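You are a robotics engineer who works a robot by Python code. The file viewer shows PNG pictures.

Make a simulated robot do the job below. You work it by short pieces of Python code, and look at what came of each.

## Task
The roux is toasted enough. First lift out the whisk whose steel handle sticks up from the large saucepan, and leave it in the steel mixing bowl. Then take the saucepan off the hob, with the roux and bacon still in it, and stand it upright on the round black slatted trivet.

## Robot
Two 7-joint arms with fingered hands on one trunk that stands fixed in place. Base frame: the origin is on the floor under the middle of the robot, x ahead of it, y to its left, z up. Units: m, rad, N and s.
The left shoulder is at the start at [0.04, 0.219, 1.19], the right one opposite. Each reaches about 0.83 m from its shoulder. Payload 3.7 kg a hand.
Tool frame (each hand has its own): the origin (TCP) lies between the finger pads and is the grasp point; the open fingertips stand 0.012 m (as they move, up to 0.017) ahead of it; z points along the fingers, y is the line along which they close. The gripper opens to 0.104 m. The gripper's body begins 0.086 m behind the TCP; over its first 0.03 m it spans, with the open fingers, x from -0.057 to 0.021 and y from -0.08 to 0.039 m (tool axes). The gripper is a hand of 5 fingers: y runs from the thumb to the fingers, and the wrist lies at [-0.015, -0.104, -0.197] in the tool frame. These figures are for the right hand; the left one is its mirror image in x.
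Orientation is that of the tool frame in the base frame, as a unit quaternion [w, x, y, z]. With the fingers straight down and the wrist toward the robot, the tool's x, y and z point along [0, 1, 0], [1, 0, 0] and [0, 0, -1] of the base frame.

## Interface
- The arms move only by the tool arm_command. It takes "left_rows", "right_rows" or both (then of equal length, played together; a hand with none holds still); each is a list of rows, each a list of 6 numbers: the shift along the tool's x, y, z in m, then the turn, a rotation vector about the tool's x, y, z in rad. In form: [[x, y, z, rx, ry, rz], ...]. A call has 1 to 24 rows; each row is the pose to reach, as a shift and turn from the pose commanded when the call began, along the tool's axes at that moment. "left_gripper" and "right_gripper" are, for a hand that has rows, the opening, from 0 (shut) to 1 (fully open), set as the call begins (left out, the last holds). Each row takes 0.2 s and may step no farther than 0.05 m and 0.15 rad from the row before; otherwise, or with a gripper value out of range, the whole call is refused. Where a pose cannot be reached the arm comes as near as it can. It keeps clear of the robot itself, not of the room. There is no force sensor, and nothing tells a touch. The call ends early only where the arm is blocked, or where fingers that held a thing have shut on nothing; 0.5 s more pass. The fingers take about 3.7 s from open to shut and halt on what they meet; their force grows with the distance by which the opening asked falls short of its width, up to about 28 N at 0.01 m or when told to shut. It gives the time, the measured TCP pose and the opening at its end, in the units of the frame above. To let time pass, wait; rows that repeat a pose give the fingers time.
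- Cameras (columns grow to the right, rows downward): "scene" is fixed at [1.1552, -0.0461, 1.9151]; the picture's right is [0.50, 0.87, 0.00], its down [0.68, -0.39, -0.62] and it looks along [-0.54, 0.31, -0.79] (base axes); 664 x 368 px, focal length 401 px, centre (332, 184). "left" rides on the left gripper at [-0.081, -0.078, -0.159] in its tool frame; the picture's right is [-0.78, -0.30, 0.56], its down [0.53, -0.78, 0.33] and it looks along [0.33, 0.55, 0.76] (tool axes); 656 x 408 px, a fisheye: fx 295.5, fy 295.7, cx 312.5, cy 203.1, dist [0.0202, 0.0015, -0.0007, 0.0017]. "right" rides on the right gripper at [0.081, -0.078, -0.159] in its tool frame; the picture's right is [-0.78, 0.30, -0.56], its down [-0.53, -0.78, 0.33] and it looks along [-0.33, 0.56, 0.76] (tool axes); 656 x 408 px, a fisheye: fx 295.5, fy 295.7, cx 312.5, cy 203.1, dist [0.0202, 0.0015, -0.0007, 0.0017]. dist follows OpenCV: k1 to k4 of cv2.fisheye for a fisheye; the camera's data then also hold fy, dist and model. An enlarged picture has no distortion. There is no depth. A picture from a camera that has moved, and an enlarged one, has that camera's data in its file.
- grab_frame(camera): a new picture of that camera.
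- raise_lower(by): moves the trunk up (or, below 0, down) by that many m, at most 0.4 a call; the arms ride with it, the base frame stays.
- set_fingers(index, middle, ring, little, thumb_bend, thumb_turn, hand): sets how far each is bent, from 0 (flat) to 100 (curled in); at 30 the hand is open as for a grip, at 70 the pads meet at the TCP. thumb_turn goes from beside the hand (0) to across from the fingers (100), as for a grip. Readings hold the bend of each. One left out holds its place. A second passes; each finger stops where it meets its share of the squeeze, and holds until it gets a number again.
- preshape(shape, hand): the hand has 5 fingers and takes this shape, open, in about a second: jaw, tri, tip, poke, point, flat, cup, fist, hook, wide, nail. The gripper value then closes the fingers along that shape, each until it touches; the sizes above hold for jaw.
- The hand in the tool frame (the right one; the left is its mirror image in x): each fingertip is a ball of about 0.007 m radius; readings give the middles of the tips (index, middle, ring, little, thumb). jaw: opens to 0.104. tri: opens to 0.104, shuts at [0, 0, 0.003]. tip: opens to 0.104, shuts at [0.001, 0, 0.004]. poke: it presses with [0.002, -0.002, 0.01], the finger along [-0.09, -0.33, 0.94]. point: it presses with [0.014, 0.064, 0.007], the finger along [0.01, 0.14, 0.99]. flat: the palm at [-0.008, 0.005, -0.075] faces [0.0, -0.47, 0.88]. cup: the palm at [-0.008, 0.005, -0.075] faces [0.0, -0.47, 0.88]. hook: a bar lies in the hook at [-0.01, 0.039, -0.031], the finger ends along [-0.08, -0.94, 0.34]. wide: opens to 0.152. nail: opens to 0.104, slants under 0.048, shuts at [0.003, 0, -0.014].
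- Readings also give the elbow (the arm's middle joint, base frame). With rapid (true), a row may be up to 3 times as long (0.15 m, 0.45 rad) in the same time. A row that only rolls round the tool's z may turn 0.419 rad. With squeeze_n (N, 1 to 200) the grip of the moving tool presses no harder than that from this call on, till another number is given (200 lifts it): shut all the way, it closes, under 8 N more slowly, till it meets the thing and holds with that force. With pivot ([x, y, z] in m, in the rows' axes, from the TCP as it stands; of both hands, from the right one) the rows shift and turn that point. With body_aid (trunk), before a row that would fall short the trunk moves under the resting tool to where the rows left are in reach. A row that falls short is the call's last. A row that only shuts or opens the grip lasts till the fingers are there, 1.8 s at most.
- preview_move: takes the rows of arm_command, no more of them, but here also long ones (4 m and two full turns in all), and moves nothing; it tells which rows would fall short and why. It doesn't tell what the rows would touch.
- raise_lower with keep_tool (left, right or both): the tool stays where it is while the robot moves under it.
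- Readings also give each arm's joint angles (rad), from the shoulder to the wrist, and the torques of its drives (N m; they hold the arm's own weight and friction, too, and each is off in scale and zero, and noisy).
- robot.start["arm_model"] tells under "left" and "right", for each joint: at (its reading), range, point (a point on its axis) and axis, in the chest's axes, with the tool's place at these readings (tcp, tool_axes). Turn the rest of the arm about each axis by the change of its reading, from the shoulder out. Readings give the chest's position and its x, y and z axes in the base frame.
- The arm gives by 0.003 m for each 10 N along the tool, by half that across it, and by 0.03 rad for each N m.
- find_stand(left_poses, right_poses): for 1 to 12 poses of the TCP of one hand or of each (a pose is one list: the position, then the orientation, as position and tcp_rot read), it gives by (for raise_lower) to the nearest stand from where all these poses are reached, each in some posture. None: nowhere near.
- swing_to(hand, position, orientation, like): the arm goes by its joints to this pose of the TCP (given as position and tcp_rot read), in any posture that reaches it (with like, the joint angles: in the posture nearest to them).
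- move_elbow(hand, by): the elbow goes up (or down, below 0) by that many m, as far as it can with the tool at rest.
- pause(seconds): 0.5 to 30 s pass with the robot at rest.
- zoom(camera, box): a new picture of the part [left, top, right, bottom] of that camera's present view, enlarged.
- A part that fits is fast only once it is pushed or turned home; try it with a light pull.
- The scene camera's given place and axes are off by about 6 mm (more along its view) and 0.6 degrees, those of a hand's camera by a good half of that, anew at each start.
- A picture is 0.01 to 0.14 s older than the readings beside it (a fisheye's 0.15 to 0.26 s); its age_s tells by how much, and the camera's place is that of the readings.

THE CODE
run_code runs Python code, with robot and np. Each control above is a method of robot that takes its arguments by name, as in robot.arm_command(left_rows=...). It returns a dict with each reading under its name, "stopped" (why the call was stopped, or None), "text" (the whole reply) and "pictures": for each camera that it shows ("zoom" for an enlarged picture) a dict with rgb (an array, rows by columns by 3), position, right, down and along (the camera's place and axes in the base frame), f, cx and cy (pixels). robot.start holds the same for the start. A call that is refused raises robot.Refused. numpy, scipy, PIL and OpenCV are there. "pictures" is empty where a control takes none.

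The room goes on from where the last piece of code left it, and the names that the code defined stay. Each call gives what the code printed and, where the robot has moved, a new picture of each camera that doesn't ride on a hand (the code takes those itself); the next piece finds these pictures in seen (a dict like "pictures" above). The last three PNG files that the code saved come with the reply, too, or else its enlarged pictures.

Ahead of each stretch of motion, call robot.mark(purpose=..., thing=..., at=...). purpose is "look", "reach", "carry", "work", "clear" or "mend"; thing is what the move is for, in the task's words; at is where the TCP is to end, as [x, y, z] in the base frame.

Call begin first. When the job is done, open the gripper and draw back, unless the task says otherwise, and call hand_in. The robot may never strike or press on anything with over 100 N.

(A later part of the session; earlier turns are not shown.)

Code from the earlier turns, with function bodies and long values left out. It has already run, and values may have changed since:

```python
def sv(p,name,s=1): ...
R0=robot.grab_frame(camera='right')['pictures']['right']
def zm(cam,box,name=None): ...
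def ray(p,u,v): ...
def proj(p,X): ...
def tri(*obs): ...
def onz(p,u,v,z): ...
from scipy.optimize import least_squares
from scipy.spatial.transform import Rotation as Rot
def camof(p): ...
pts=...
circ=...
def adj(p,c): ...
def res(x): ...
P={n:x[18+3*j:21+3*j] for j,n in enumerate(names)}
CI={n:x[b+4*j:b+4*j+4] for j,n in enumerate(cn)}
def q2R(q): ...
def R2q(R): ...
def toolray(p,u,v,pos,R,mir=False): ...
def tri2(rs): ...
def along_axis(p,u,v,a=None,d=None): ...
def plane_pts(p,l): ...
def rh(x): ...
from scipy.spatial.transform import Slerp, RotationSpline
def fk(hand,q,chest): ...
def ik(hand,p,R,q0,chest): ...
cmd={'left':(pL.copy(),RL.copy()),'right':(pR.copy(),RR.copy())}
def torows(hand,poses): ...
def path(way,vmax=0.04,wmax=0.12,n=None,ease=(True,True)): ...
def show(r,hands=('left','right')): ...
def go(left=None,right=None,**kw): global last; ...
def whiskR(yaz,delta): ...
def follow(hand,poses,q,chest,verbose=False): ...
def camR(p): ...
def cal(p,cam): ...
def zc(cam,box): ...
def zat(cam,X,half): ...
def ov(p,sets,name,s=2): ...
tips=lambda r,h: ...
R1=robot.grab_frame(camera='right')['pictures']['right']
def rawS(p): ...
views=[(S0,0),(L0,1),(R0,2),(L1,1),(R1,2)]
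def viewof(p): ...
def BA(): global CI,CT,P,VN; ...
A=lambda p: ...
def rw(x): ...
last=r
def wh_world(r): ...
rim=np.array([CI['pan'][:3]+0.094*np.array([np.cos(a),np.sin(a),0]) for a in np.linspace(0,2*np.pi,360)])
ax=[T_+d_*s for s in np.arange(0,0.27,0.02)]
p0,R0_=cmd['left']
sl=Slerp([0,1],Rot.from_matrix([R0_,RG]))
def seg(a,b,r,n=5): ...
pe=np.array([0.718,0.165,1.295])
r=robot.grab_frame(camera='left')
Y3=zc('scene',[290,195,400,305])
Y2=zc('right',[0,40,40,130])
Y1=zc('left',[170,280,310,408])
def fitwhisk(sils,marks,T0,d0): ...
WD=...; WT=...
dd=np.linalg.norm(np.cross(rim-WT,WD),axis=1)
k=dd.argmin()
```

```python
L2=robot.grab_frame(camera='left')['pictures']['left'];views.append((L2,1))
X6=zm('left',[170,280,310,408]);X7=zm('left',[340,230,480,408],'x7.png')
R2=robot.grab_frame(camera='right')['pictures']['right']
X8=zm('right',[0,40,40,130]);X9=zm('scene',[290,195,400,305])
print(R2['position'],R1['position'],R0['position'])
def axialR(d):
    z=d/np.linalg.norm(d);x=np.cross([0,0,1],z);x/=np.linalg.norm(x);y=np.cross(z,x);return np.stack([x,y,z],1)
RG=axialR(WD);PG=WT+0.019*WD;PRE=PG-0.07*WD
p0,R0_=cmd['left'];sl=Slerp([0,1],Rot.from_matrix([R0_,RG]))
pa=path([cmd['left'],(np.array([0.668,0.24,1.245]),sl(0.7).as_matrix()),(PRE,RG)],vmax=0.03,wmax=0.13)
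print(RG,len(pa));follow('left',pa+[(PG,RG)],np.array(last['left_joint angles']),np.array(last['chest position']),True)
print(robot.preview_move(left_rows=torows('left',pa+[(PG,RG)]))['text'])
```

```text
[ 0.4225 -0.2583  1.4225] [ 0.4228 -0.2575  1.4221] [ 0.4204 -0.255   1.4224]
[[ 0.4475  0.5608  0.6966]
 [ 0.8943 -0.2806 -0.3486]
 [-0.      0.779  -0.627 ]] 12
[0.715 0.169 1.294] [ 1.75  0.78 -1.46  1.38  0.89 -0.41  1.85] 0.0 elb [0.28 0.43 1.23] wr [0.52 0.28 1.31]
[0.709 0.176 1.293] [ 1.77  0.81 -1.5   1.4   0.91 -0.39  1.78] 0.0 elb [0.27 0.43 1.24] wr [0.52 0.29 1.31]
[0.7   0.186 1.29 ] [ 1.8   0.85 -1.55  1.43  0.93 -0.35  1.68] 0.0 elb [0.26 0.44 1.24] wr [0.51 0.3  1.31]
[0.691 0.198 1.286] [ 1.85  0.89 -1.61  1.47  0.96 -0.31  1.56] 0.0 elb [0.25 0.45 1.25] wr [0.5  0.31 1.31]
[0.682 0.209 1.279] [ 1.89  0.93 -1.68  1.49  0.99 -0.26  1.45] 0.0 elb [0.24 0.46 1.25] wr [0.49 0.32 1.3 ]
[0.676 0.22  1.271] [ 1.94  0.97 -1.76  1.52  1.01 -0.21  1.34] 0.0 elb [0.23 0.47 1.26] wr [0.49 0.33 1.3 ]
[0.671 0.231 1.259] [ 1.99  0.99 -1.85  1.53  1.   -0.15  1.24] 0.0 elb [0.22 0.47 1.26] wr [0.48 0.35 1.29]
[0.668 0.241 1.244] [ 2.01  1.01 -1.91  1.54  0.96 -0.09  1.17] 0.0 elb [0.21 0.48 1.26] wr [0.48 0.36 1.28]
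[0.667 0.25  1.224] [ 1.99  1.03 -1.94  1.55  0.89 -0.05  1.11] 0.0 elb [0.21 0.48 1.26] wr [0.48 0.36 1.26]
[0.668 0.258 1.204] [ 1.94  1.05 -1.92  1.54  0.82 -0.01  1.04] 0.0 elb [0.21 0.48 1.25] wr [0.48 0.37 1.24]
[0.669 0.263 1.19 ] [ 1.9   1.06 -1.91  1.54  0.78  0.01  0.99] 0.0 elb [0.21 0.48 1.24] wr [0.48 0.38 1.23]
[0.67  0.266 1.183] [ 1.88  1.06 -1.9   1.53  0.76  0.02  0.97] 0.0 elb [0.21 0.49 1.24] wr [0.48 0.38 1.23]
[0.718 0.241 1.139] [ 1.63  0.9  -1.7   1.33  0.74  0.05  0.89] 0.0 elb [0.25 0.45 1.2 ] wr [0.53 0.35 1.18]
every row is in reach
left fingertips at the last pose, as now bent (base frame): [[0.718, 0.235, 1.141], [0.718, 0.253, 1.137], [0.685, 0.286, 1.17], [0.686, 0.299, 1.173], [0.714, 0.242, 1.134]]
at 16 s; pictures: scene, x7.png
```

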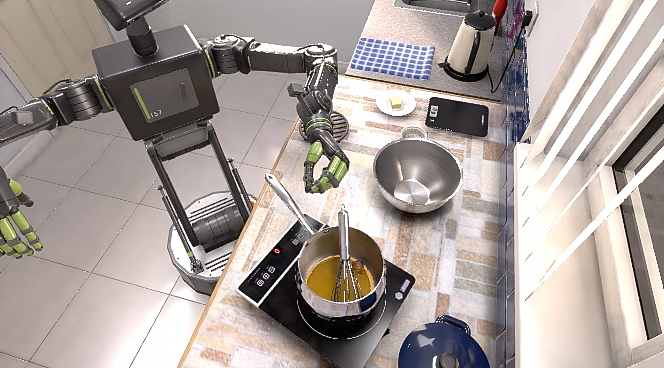

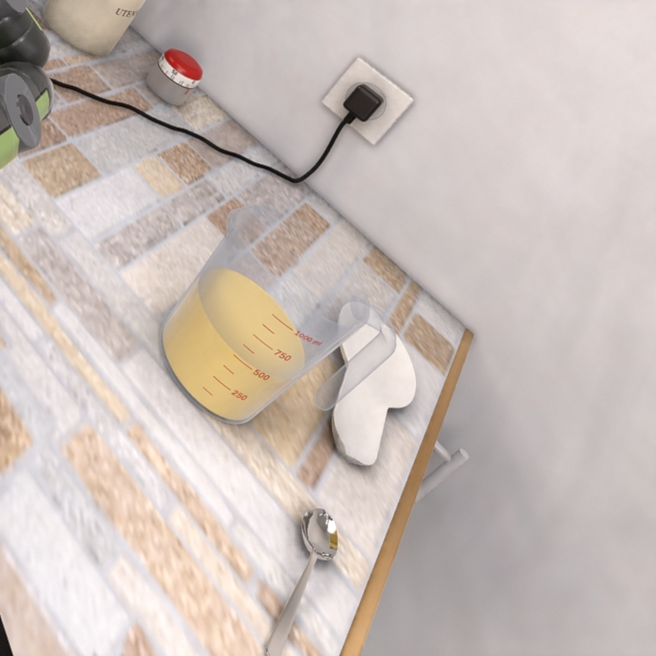

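```python
pts['rivL'].append((X6,208/1.3,662/1.3));pts['rivR'].append((X6,527/1.3,693/1.3))
for n,uv in {'750':(283,356),'250':(239,396),'so1':(360,56),'so2':(414,99),'cc':(474,333),'tim':(183,63)}.items():pts[n].append((X7,*uv))
circ['pan'].append((X6,[(u/1.3,v/1.3) for u,v in[(770,162),(800,250),(805,320),(790,410),(755,480),(700,540),(620,590),(520,617),(430,620),(300,595),(200,547)]]))
BA()
robot.mark(purpose='reach',thing='whisk',at=[float(v) for v in PG])
go(left=pa,left_gripper=0.5)
L3=robot.grab_frame(camera='left')['pictures']['left'];sv(L3,'l3.png',2)
ax=[WT+WD*s for s in np.arange(0,0.27,0.02)]
u,v=proj(L3,WT)[0];X10=zm('left',[int(u-70),int(v-70),int(u+70),int(min(408,v+70))]);ov(cal(X10,'left'),[ax],'y1.png',1.5)
X11=zm('scene',[270,165,400,260]);ov(cal(X11,'scene'),[ax,tips(last,'left')],'y3.png')
```

```text
39.02739768431482
{'scene': array([ 0.0035, -0.0108, -0.0012,  0.0007, -0.0003, -0.0025]), 'left': array([-0.002 ,  0.001 , -0.0056,  0.0035,  0.0013,  0.0004]), 'right': array([ 0.0011,  0.0004, -0.008 , -0.0035, -0.0029,  0.0037])}
[[-0.      0.0001  0.      0.0001 -0.      0.0001]
 [ 0.     -0.0002  0.0002 -0.0005  0.     -0.0007]
 [ 0.0003 -0.0001  0.0001  0.0001  0.0003 -0.0009]
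 [ 0.0005 -0.0001 -0.0003  0.0001  0.0005 -0.0001]
 [-0.0003  0.0001 -0.      0.0002  0.      0.0004]
 [-0.0004  0.0002  0.     -0.0002 -0.0001  0.0005]]
{'trivet': array([0.2291, 0.4531, 0.9317, 0.0888]), 'bowl': array([0.619 , 0.5498, 1.0368, 0.1292]), 'pan': array([0.8008, 0.1854, 1.1153, 0.096 ])}
wtop [0.7252 0.1033 1.2265]
ring [0.7191 0.103  1.2404]
hole [0.5229 0.141  1.1444]
rivL [0.6998 0.2004 1.0985]
rivR [0.7096 0.1398 1.0984]
drip [0.6093 0.3115 0.9126]
disp [0.6268 0.092  0.9745]
bowlc [0.6186 0.55   0.9163]
gl [0.6169 0.2442 0.9772]
sp [ 0.8169 -0.2324  0.9123]
t 19.2 stopped None chest [0.0021, 0.0011, 1.1874]
left [0.6711, 0.266, 1.1843] err [0.0014 0.0003 0.0014] [-0.003  0.003 -0.   ] w 0.0511 tri [50.0, 50.0, 95.0, 96.0, 51.0, 100.0]
  q [1.895, 1.054, -1.908, 1.529, 0.813, 0.023, 0.92] tau [13.31, -3.19, 7.93, -1.33, 0.1, 0.78, 0.01] elbow [0.2061, 0.4885, 1.2406]
  tips [[-0.0092, 0.0327, 0.0045], [0.0096, 0.0335, 0.004], [0.0245, -0.0072, -0.0561], [0.0353, -0.0084, -0.0623], [0.0001, -0.0339, 0.0025]]
at 19 s; pictures: scene, l3.png, y1.png, y3.png
```

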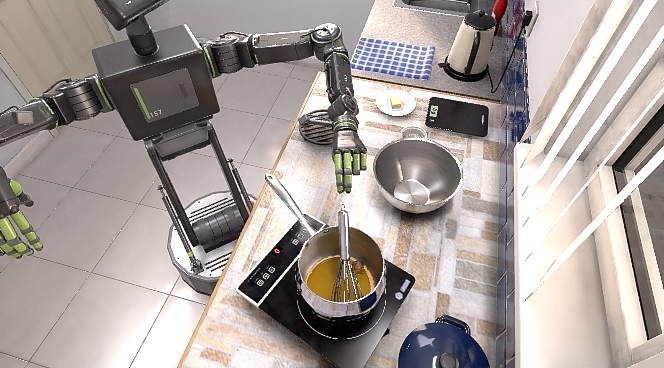

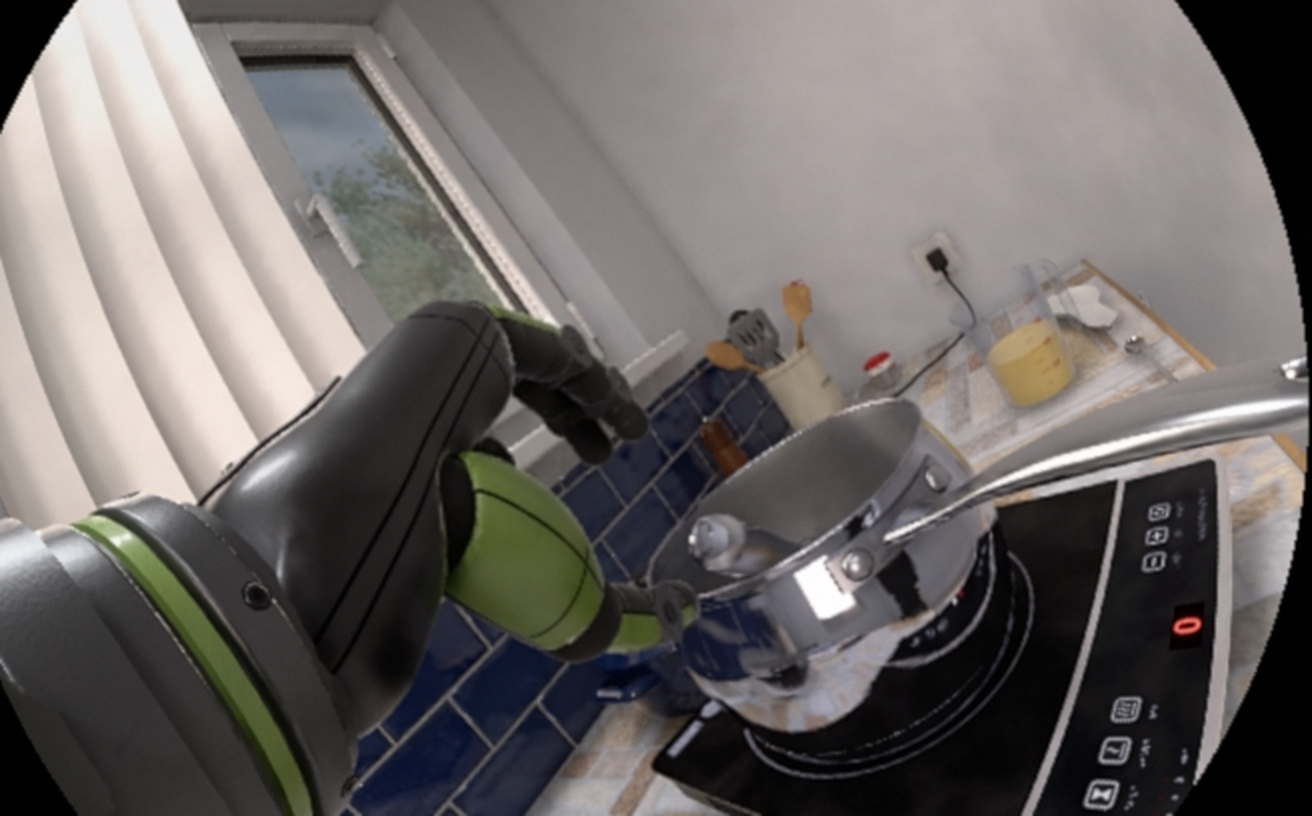

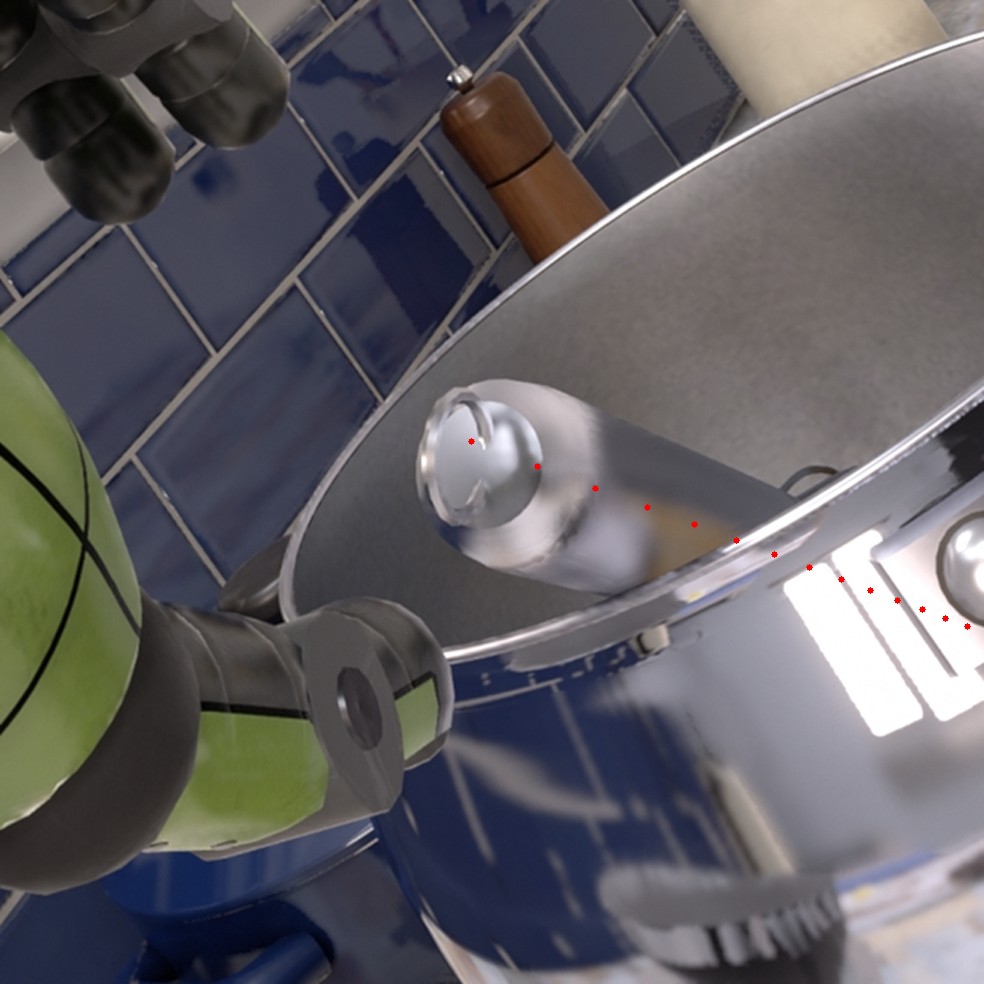

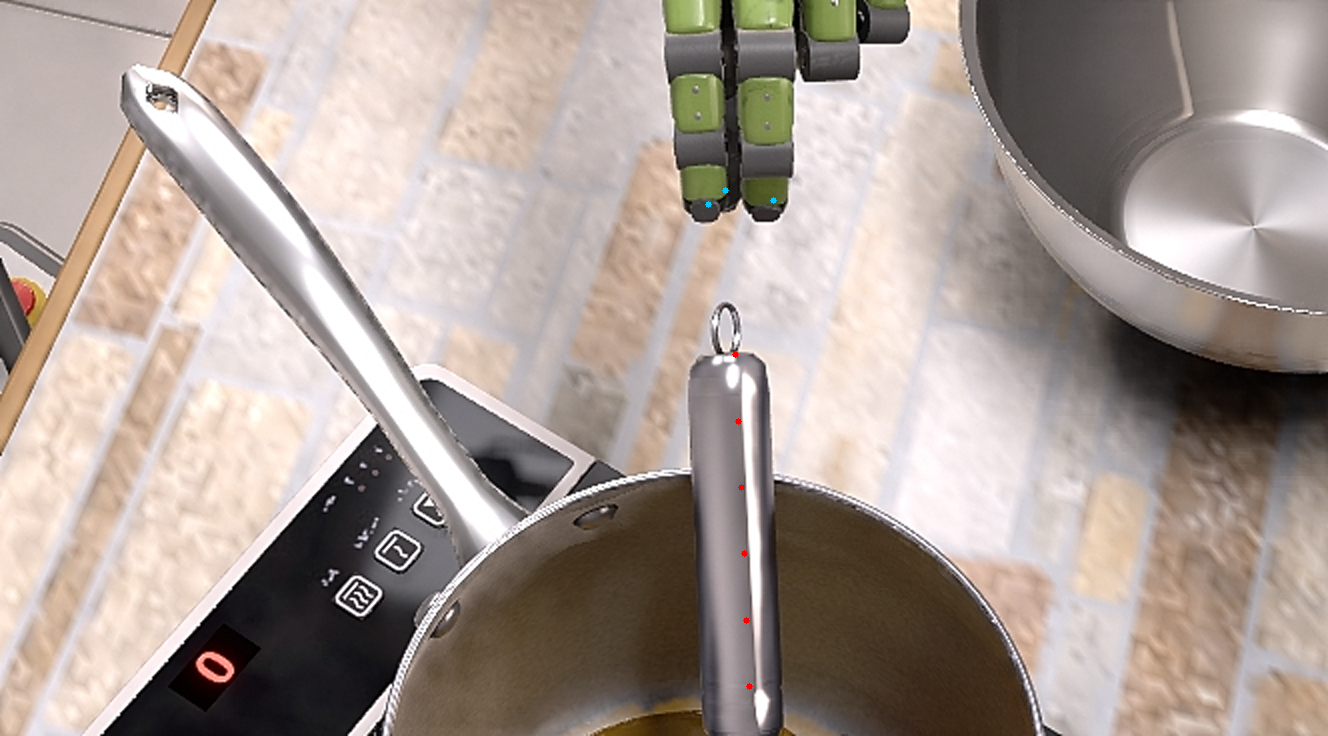

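```python
views.append((L3,1))
X12=zm('left',[410,170,560,310],'x12.png')
X13=zm('left',[530,160,656,408],'x13.png')
X14=zm('left',[420,100,590,215],'x14.png')
```

```text
at 19 s; pictures: x12.png, x13.png, x14.png
```

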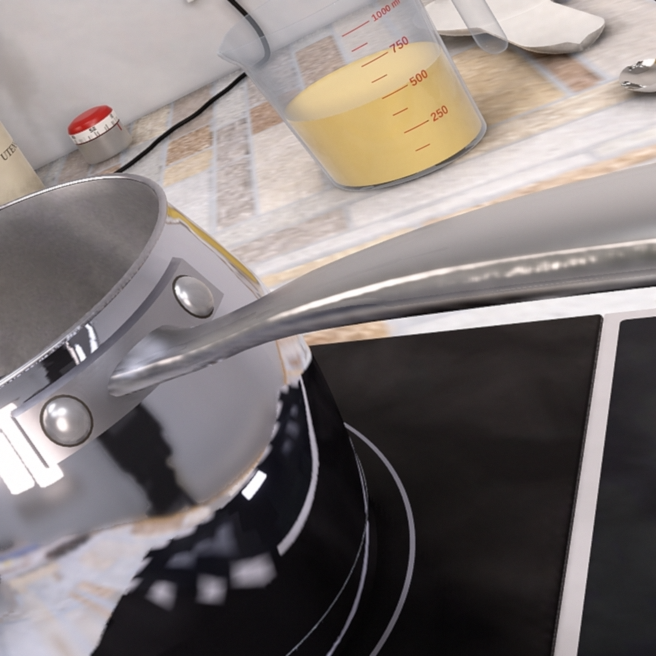

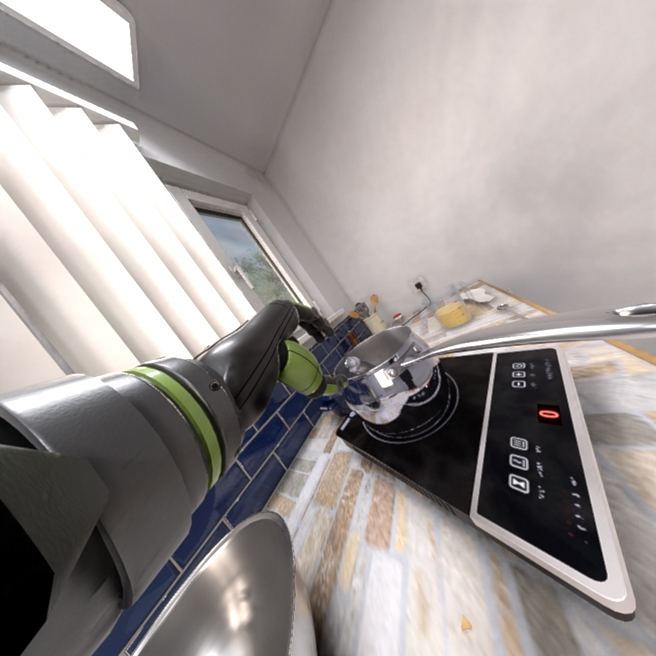

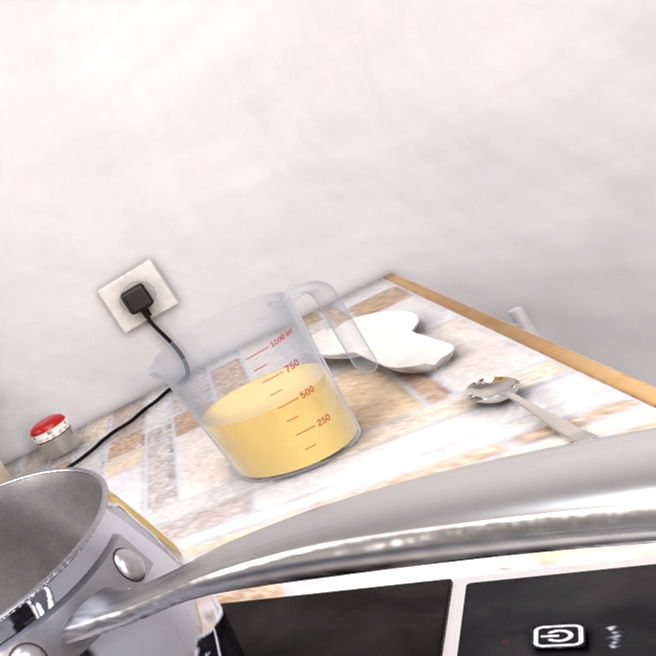

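```python
pts['rivL'].append((X12,66,420));pts['rivR'].append((X12,194,297))
pts['750'].append((X12,399,45));pts['250'].append((X12,439,113))
pts['cc'].append((X14,392,273));pts['so2'].append((X14,151,258));pts['so1'].append((X14,97,291));pts['power'].append((X14,559,636))
for n,uv in {'disp':(1187,627),'minus':(1154,561),'plus':(1157,536),'b3':(1126,710),'b2':(1115,751),'b1':(1102,795)}.items():pts[n].append((L3,uv[0]/2,uv[1]/2))
pts['drip'].append((X13,466,624))
pts['w2top']=[(X10,486/1.5,464/1.5),(X11,727/2,354/2)]
pts['w2ring']=[(X10,427/1.5,452/1.5),(X11,725/2,305/2)]
circ['pan'].append((X10,[(u/1.5,v/1.5) for u,v in[(283,560),(320,480),(400,388),(530,266),(680,163),(850,75),(970,32)]]))
BA()
sv(cal(X10,'left'),'tmp.jpg')
WT,WD=fitwhisk([(A(X9),2,[(619,160),(624,260),(629,360),(689,160),(693,260),(697,360)]),(cal(X8,'right'),1.5,[(30,142),(135,220),(300,350),(30,216),(120,276),(260,385)]),(A(X10),1.5,[(590,403),(690,448),(780,490),(510,576),(590,592)])],
 [(A(X9),2,652,107,0),(A(X6),1.3,472,282,0.259),(A(X10),1.5,486,464,0),(A(X11),2,727,354,0)],WT,WD)
rim=np.array([CI['pan'][:3]+0.094*np.array([np.cos(a),np.sin(a),0]) for a in np.linspace(0,2*np.pi,360)])
dd=np.linalg.norm(np.cross(rim-WT,WD),axis=1);k=dd.argmin();print(WT,WD,P['w2top'],'rim dist',dd[k],k,(rim[k]-WT)@WD)
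pl=np.array(last['left_position']);Rl=q2R(last['left_tcp_rot']);print(Rl.T@(WT-pl),Rl.T@WD)
print('cam in tool',Rl.T@(L3['position']-pl))
for nm,uv in (('idx',(705,205)),('mid',(765,205)),('th',(730,205))):
    o,d=ray(A(X11),uv[0]/2,uv[1]/2);o=Rl.T@(o-pl);d=Rl.T@d;y=-0.034 if nm=='th' else 0.037;print(nm,o+d*(y-o[1])/d[1])
```

```text
51.680785935315825
{'scene': array([ 0.0051, -0.0106, -0.0016,  0.0001, -0.0007, -0.0037]), 'left': array([-0.0019, -0.0006, -0.0047,  0.0032,  0.0008,  0.0001]), 'right': array([ 0.0011, -0.0015, -0.0078, -0.0039, -0.0024,  0.0042])}
[[-0.      0.0001  0.      0.0001 -0.      0.0001]
 [ 0.0001  0.0001  0.0002 -0.0003 -0.0004 -0.0001]
 [ 0.0003 -0.0001  0.0001 -0.0002  0.0002 -0.0005]
 [ 0.0008 -0.0002 -0.0004  0.0006  0.0005 -0.0002]
 [-0.0003  0.0002  0.      0.0006  0.0001  0.    ]
 [-0.0004  0.0003 -0.      0.0004 -0.0003  0.0006]
 [-0.0002 -0.0003  0.0001 -0.0006  0.0008 -0.0005]]
{'trivet': array([0.231 , 0.4529, 0.9318, 0.0887]), 'bowl': array([0.6204, 0.55  , 1.0372, 0.1291]), 'pan': array([0.8025, 0.1858, 1.1158, 0.0959])}
wtop [0.727  0.1039 1.227 ]
ring [0.7209 0.1036 1.2408]
hole [0.5247 0.1413 1.1445]
rivL [0.7016 0.2009 1.0987]
rivR [0.7115 0.1405 1.0983]
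drip [0.6111 0.3116 0.9131]
disp [0.6287 0.0927 0.9745]
bowlc [0.6201 0.5502 0.9168]
gl [0.6187 0.2446 0.9776]
sp [ 0.8188 -0.2318  0.9125]
fit max 0.0026
[0.706  0.2467 1.1507] [ 0.6981 -0.3448 -0.6275] [0.704  0.247  1.1492] rim dist 0.01438390833722668 145 0.0378794082799291
[-0.0015 -0.0012  0.0521] [0.0068 0.0006 1.    ]
cam in tool [-0.0814 -0.0796 -0.1593]
idx [-0.0093  0.037   0.0051]
mid [0.008  0.037  0.0058]
th [ 0.0025 -0.034   0.0077]
at 19 s; pictures: none, as the robot has not moved
```

```python
WT=np.array([0.705,0.2468,1.150])
PG=WT+0.020*WD-0.0015*RG[:,1]-(pl-cmd['left'][0])*0.6
go(left=path([cmd['left'],(PG,RG)],vmax=0.018),left_gripper=0.36)
ax=[WT+WD*s for s in np.arange(0,0.27,0.02)]
Y1=zat('left',PG,65);ov(Y1,[ax,tips(last,'left')],'y1.png',1.3)
Y3=zat('scene',PG,28);ov(Y3,[ax,tips(last,'left')],'y3.png')
Y2=zc('right',[0,0,90,56]);ov(Y2,[ax,tips(last,'left')],'y2.png',1.3)
```

```text
t 21.1 stopped None chest [0.0025, 0.0008, 1.1874]
left [0.7189, 0.2405, 1.1358] err [0.0016 0.0004 0.0004] [-0.003  0.003 -0.   ] w 0.0346 tri [56.0, 55.0, 95.0, 96.0, 57.0, 100.0]
  q [1.614, 0.902, -1.67, 1.339, 0.771, 0.04, 0.841] tau [14.38, -0.24, 7.84, 0.08, 0.04, 0.72, -0.01] elbow [0.2514, 0.4576, 1.1973]
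  tips [[-0.0084, 0.0253, 0.0036], [0.0086, 0.0263, 0.0039], [0.0254, -0.0066, -0.0553], [0.0371, -0.0086, -0.0619], [-0.0001, -0.0264, 0.0025]]
at 21 s; pictures: scene, y1.png, y3.png, y2.png
```

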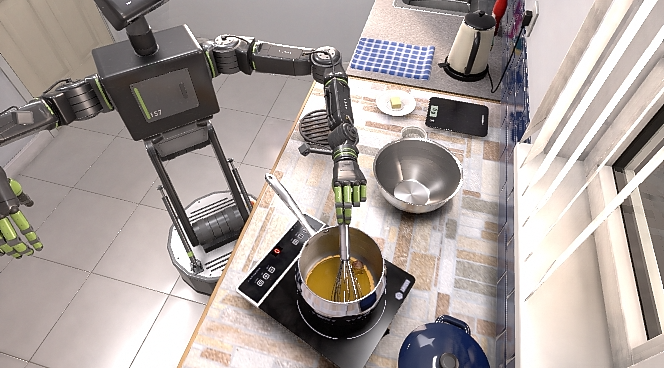

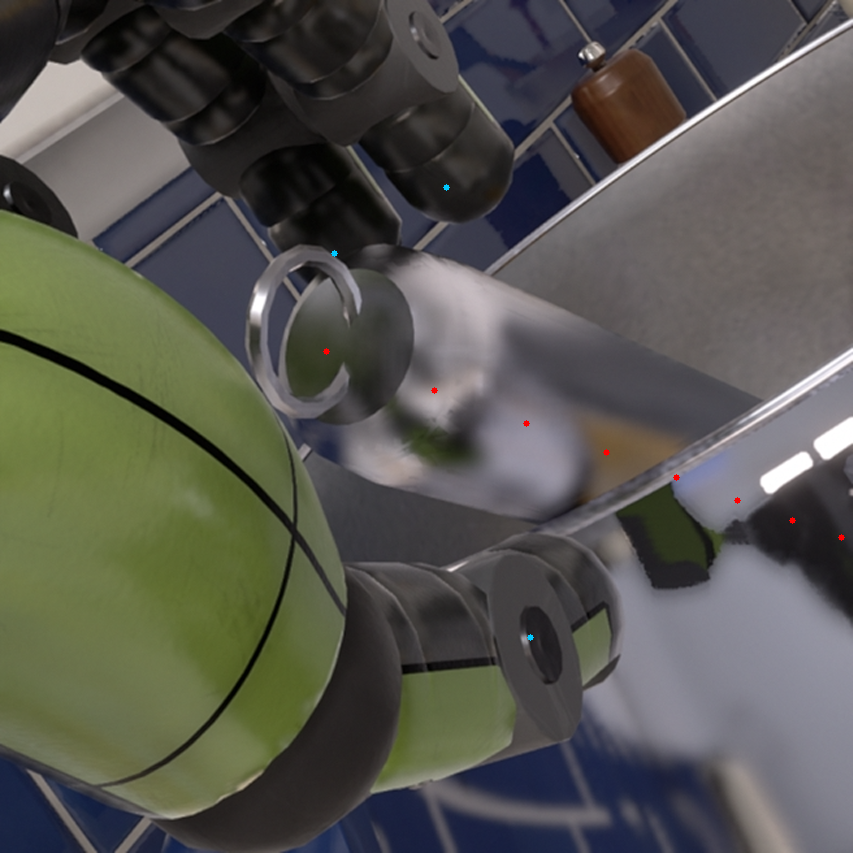

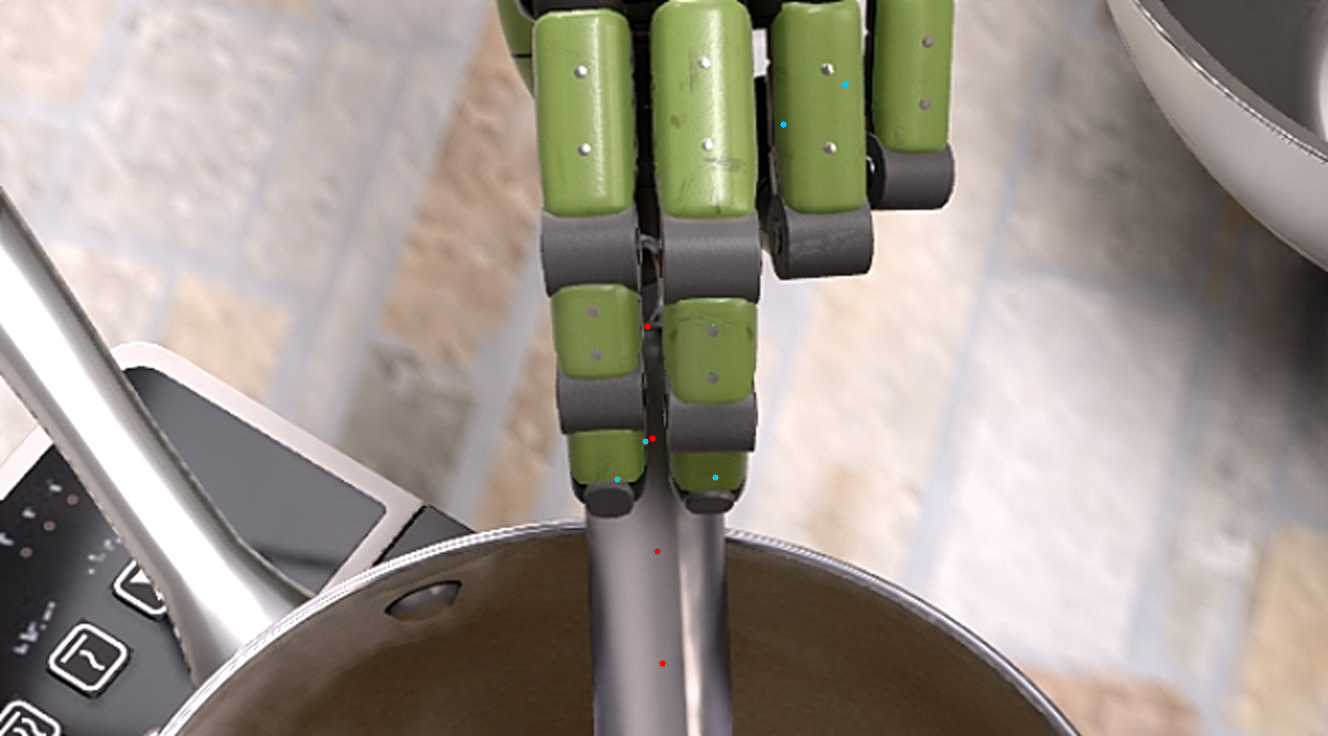

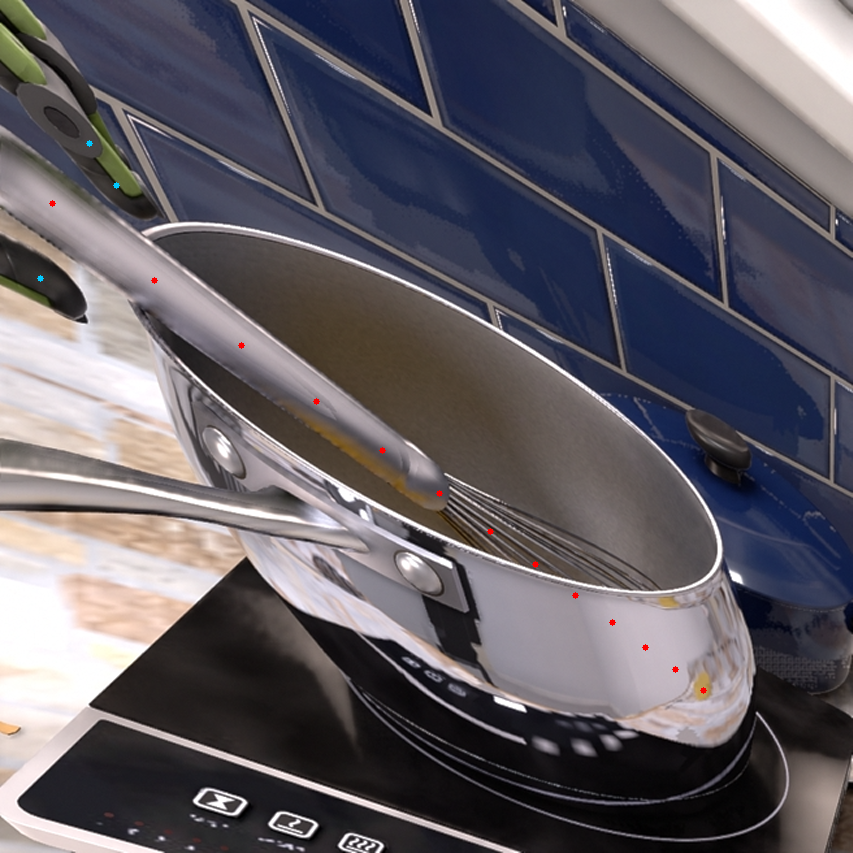

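```python
go(left=[cmd['left']],left_gripper=0.0,squeeze_n=20)
Y1=zat('left',PG,65);ov(Y1,[ax,tips(last,'left')],'y1.png',1.3)
Y3=zat('scene',PG+0.06*WD,45);ov(Y3,[ax,tips(last,'left')],'y3.png')
Y2=zc('right',[0,0,90,56]);ov(Y2,[ax,tips(last,'left')],'y2.png',1.3)
```

```text
t 22.6 stopped None chest [0.0025, 0.0009, 1.1874]
left [0.7193, 0.241, 1.1357] err [0.002  0.0009 0.0003] [-0.004  0.002  0.003] w 0.0142 tri [63.0, 64.0, 98.0, 100.0, 64.0, 100.0]
  q [1.616, 0.902, -1.674, 1.335, 0.773, 0.044, 0.843] tau [15.25, -0.22, 8.02, -0.35, 0.08, 0.77, -0.02] elbow [0.2516, 0.4543, 1.197]
  tips [[-0.0094, 0.0151, 0.0046], [0.01, 0.016, 0.0044], [0.025, -0.0069, -0.06], [0.0362, -0.0087, -0.0671], [-0.0002, -0.0154, 0.0027]]
at 23 s; pictures: scene, y1.png, y3.png, y2.png
```

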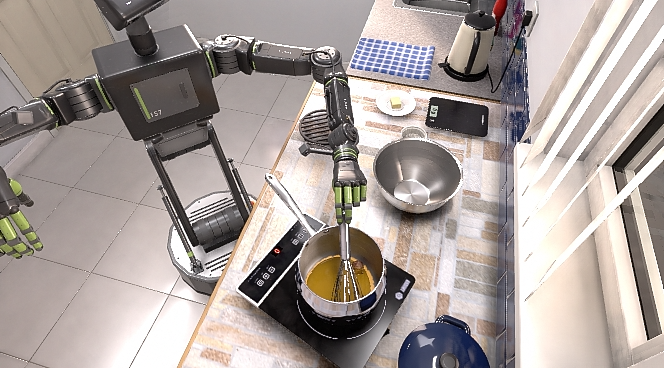

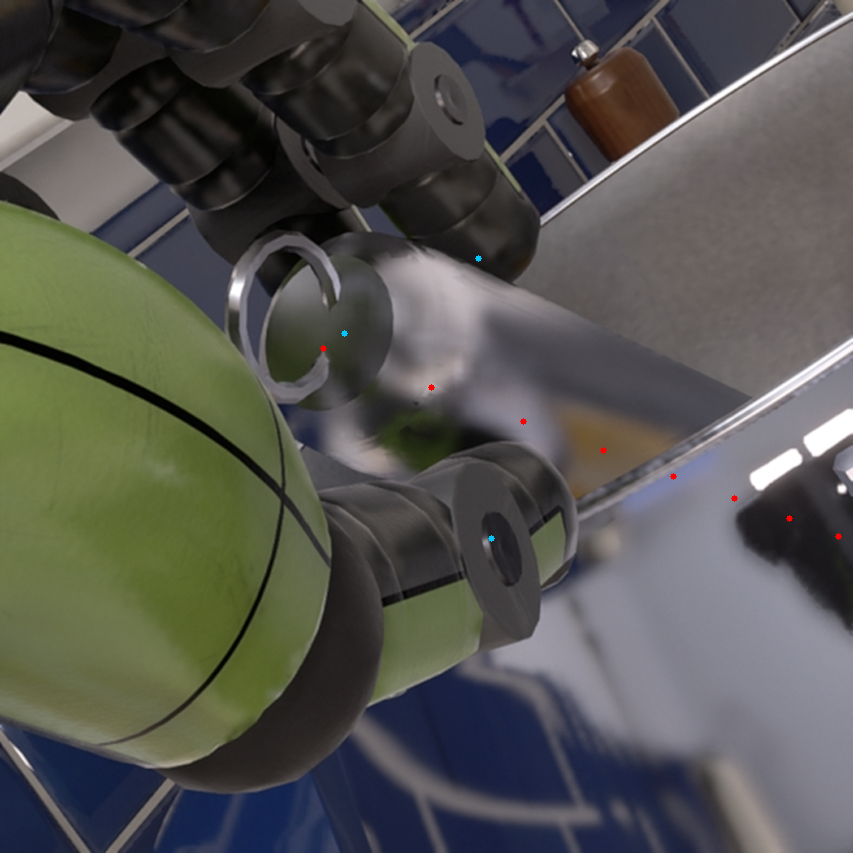

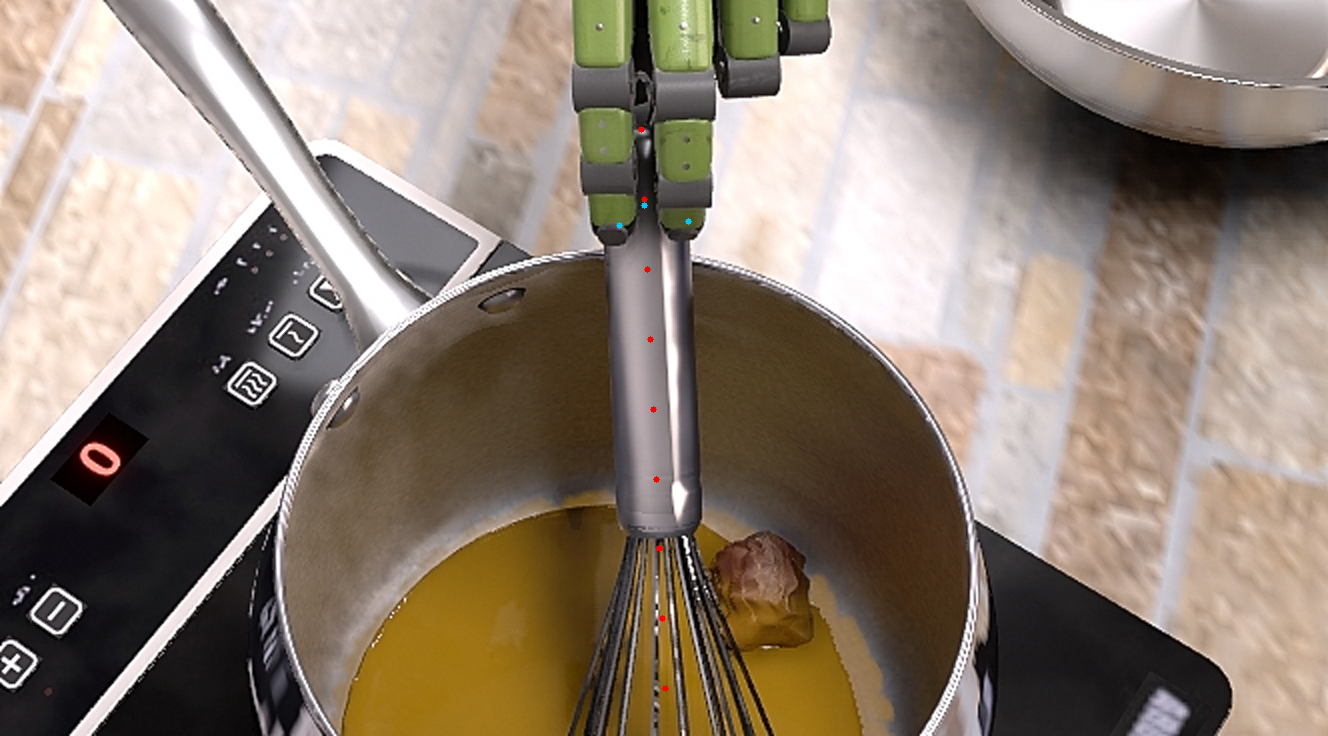

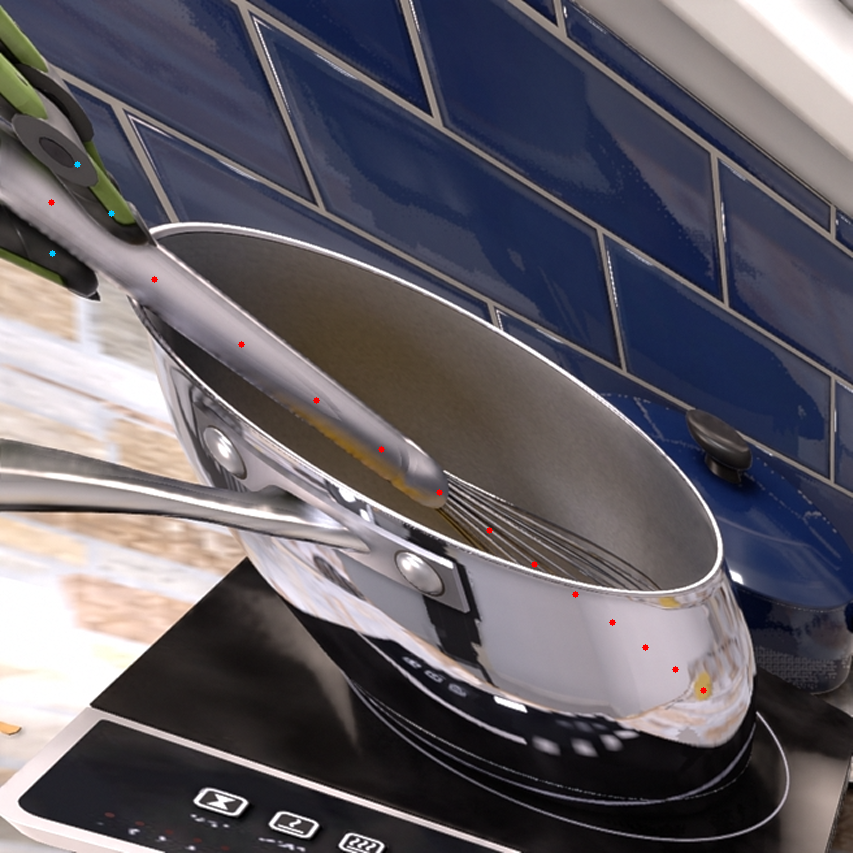

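```python
pl=np.array(last['left_position']);Rl=q2R(last['left_tcp_rot']);Tt=Rl.T@(WT-pl);dt=Rl.T@WD;print(Tt,dt)
def dirv(az,dep):
    a,b=np.radians([az,dep]);return np.array([np.cos(a)*np.cos(b),np.sin(a)*np.cos(b),-np.sin(b)])
R1_=axialR(dirv(-25,46));p1=PG+np.array([-0.032,0.014,0.115])
robot.mark(purpose='carry',thing='whisk',at=[float(v) for v in p1])
go(left=path([cmd['left'],(PG+[-0.014,0.007,0.035],axialR(dirv(-26,41))),(p1,R1_)],vmax=0.018))
Y3=zat('scene',wh_world(last)[6],60);ov(Y3,[wh_world(last)],'y3.png')
Y1=zat('left',wh_world(last)[4],90);ov(Y1,[wh_world(last)],'y1.png',1.3)
Y2=zc('right',[0,0,90,56]);ov(Y2,[wh_world(last)],'y2.png',1.3)
```

```text
[-0.0012  0.0015 -0.021 ] [ 0.0041 -0.0007  1.    ]
t 25.2 stopped None chest [0.0024, 0.0009, 1.1873]
left [0.6855, 0.2549, 1.2504] err [ 0.0002  0.0008 -0.    ] [-0.001  0.003  0.006] w 0.0142 tri [63.0, 64.0, 100.0, 100.0, 64.0, 100.0]
  q [2.428, 0.723, -2.585, 1.386, 0.836, 0.157, 1.379] tau [14.52, -5.44, 6.91, -4.62, 0.15, 0.18, 0.03] elbow [0.212, 0.4216, 1.3622]
  tips [[-0.0085, 0.0142, 0.0027], [0.0098, 0.0157, 0.0036], [0.0255, -0.0034, -0.0652], [0.0376, -0.0055, -0.07], [-0.0003, -0.0158, 0.0026]]
at 25 s; pictures: scene, y3.png, y1.png, y2.png
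```

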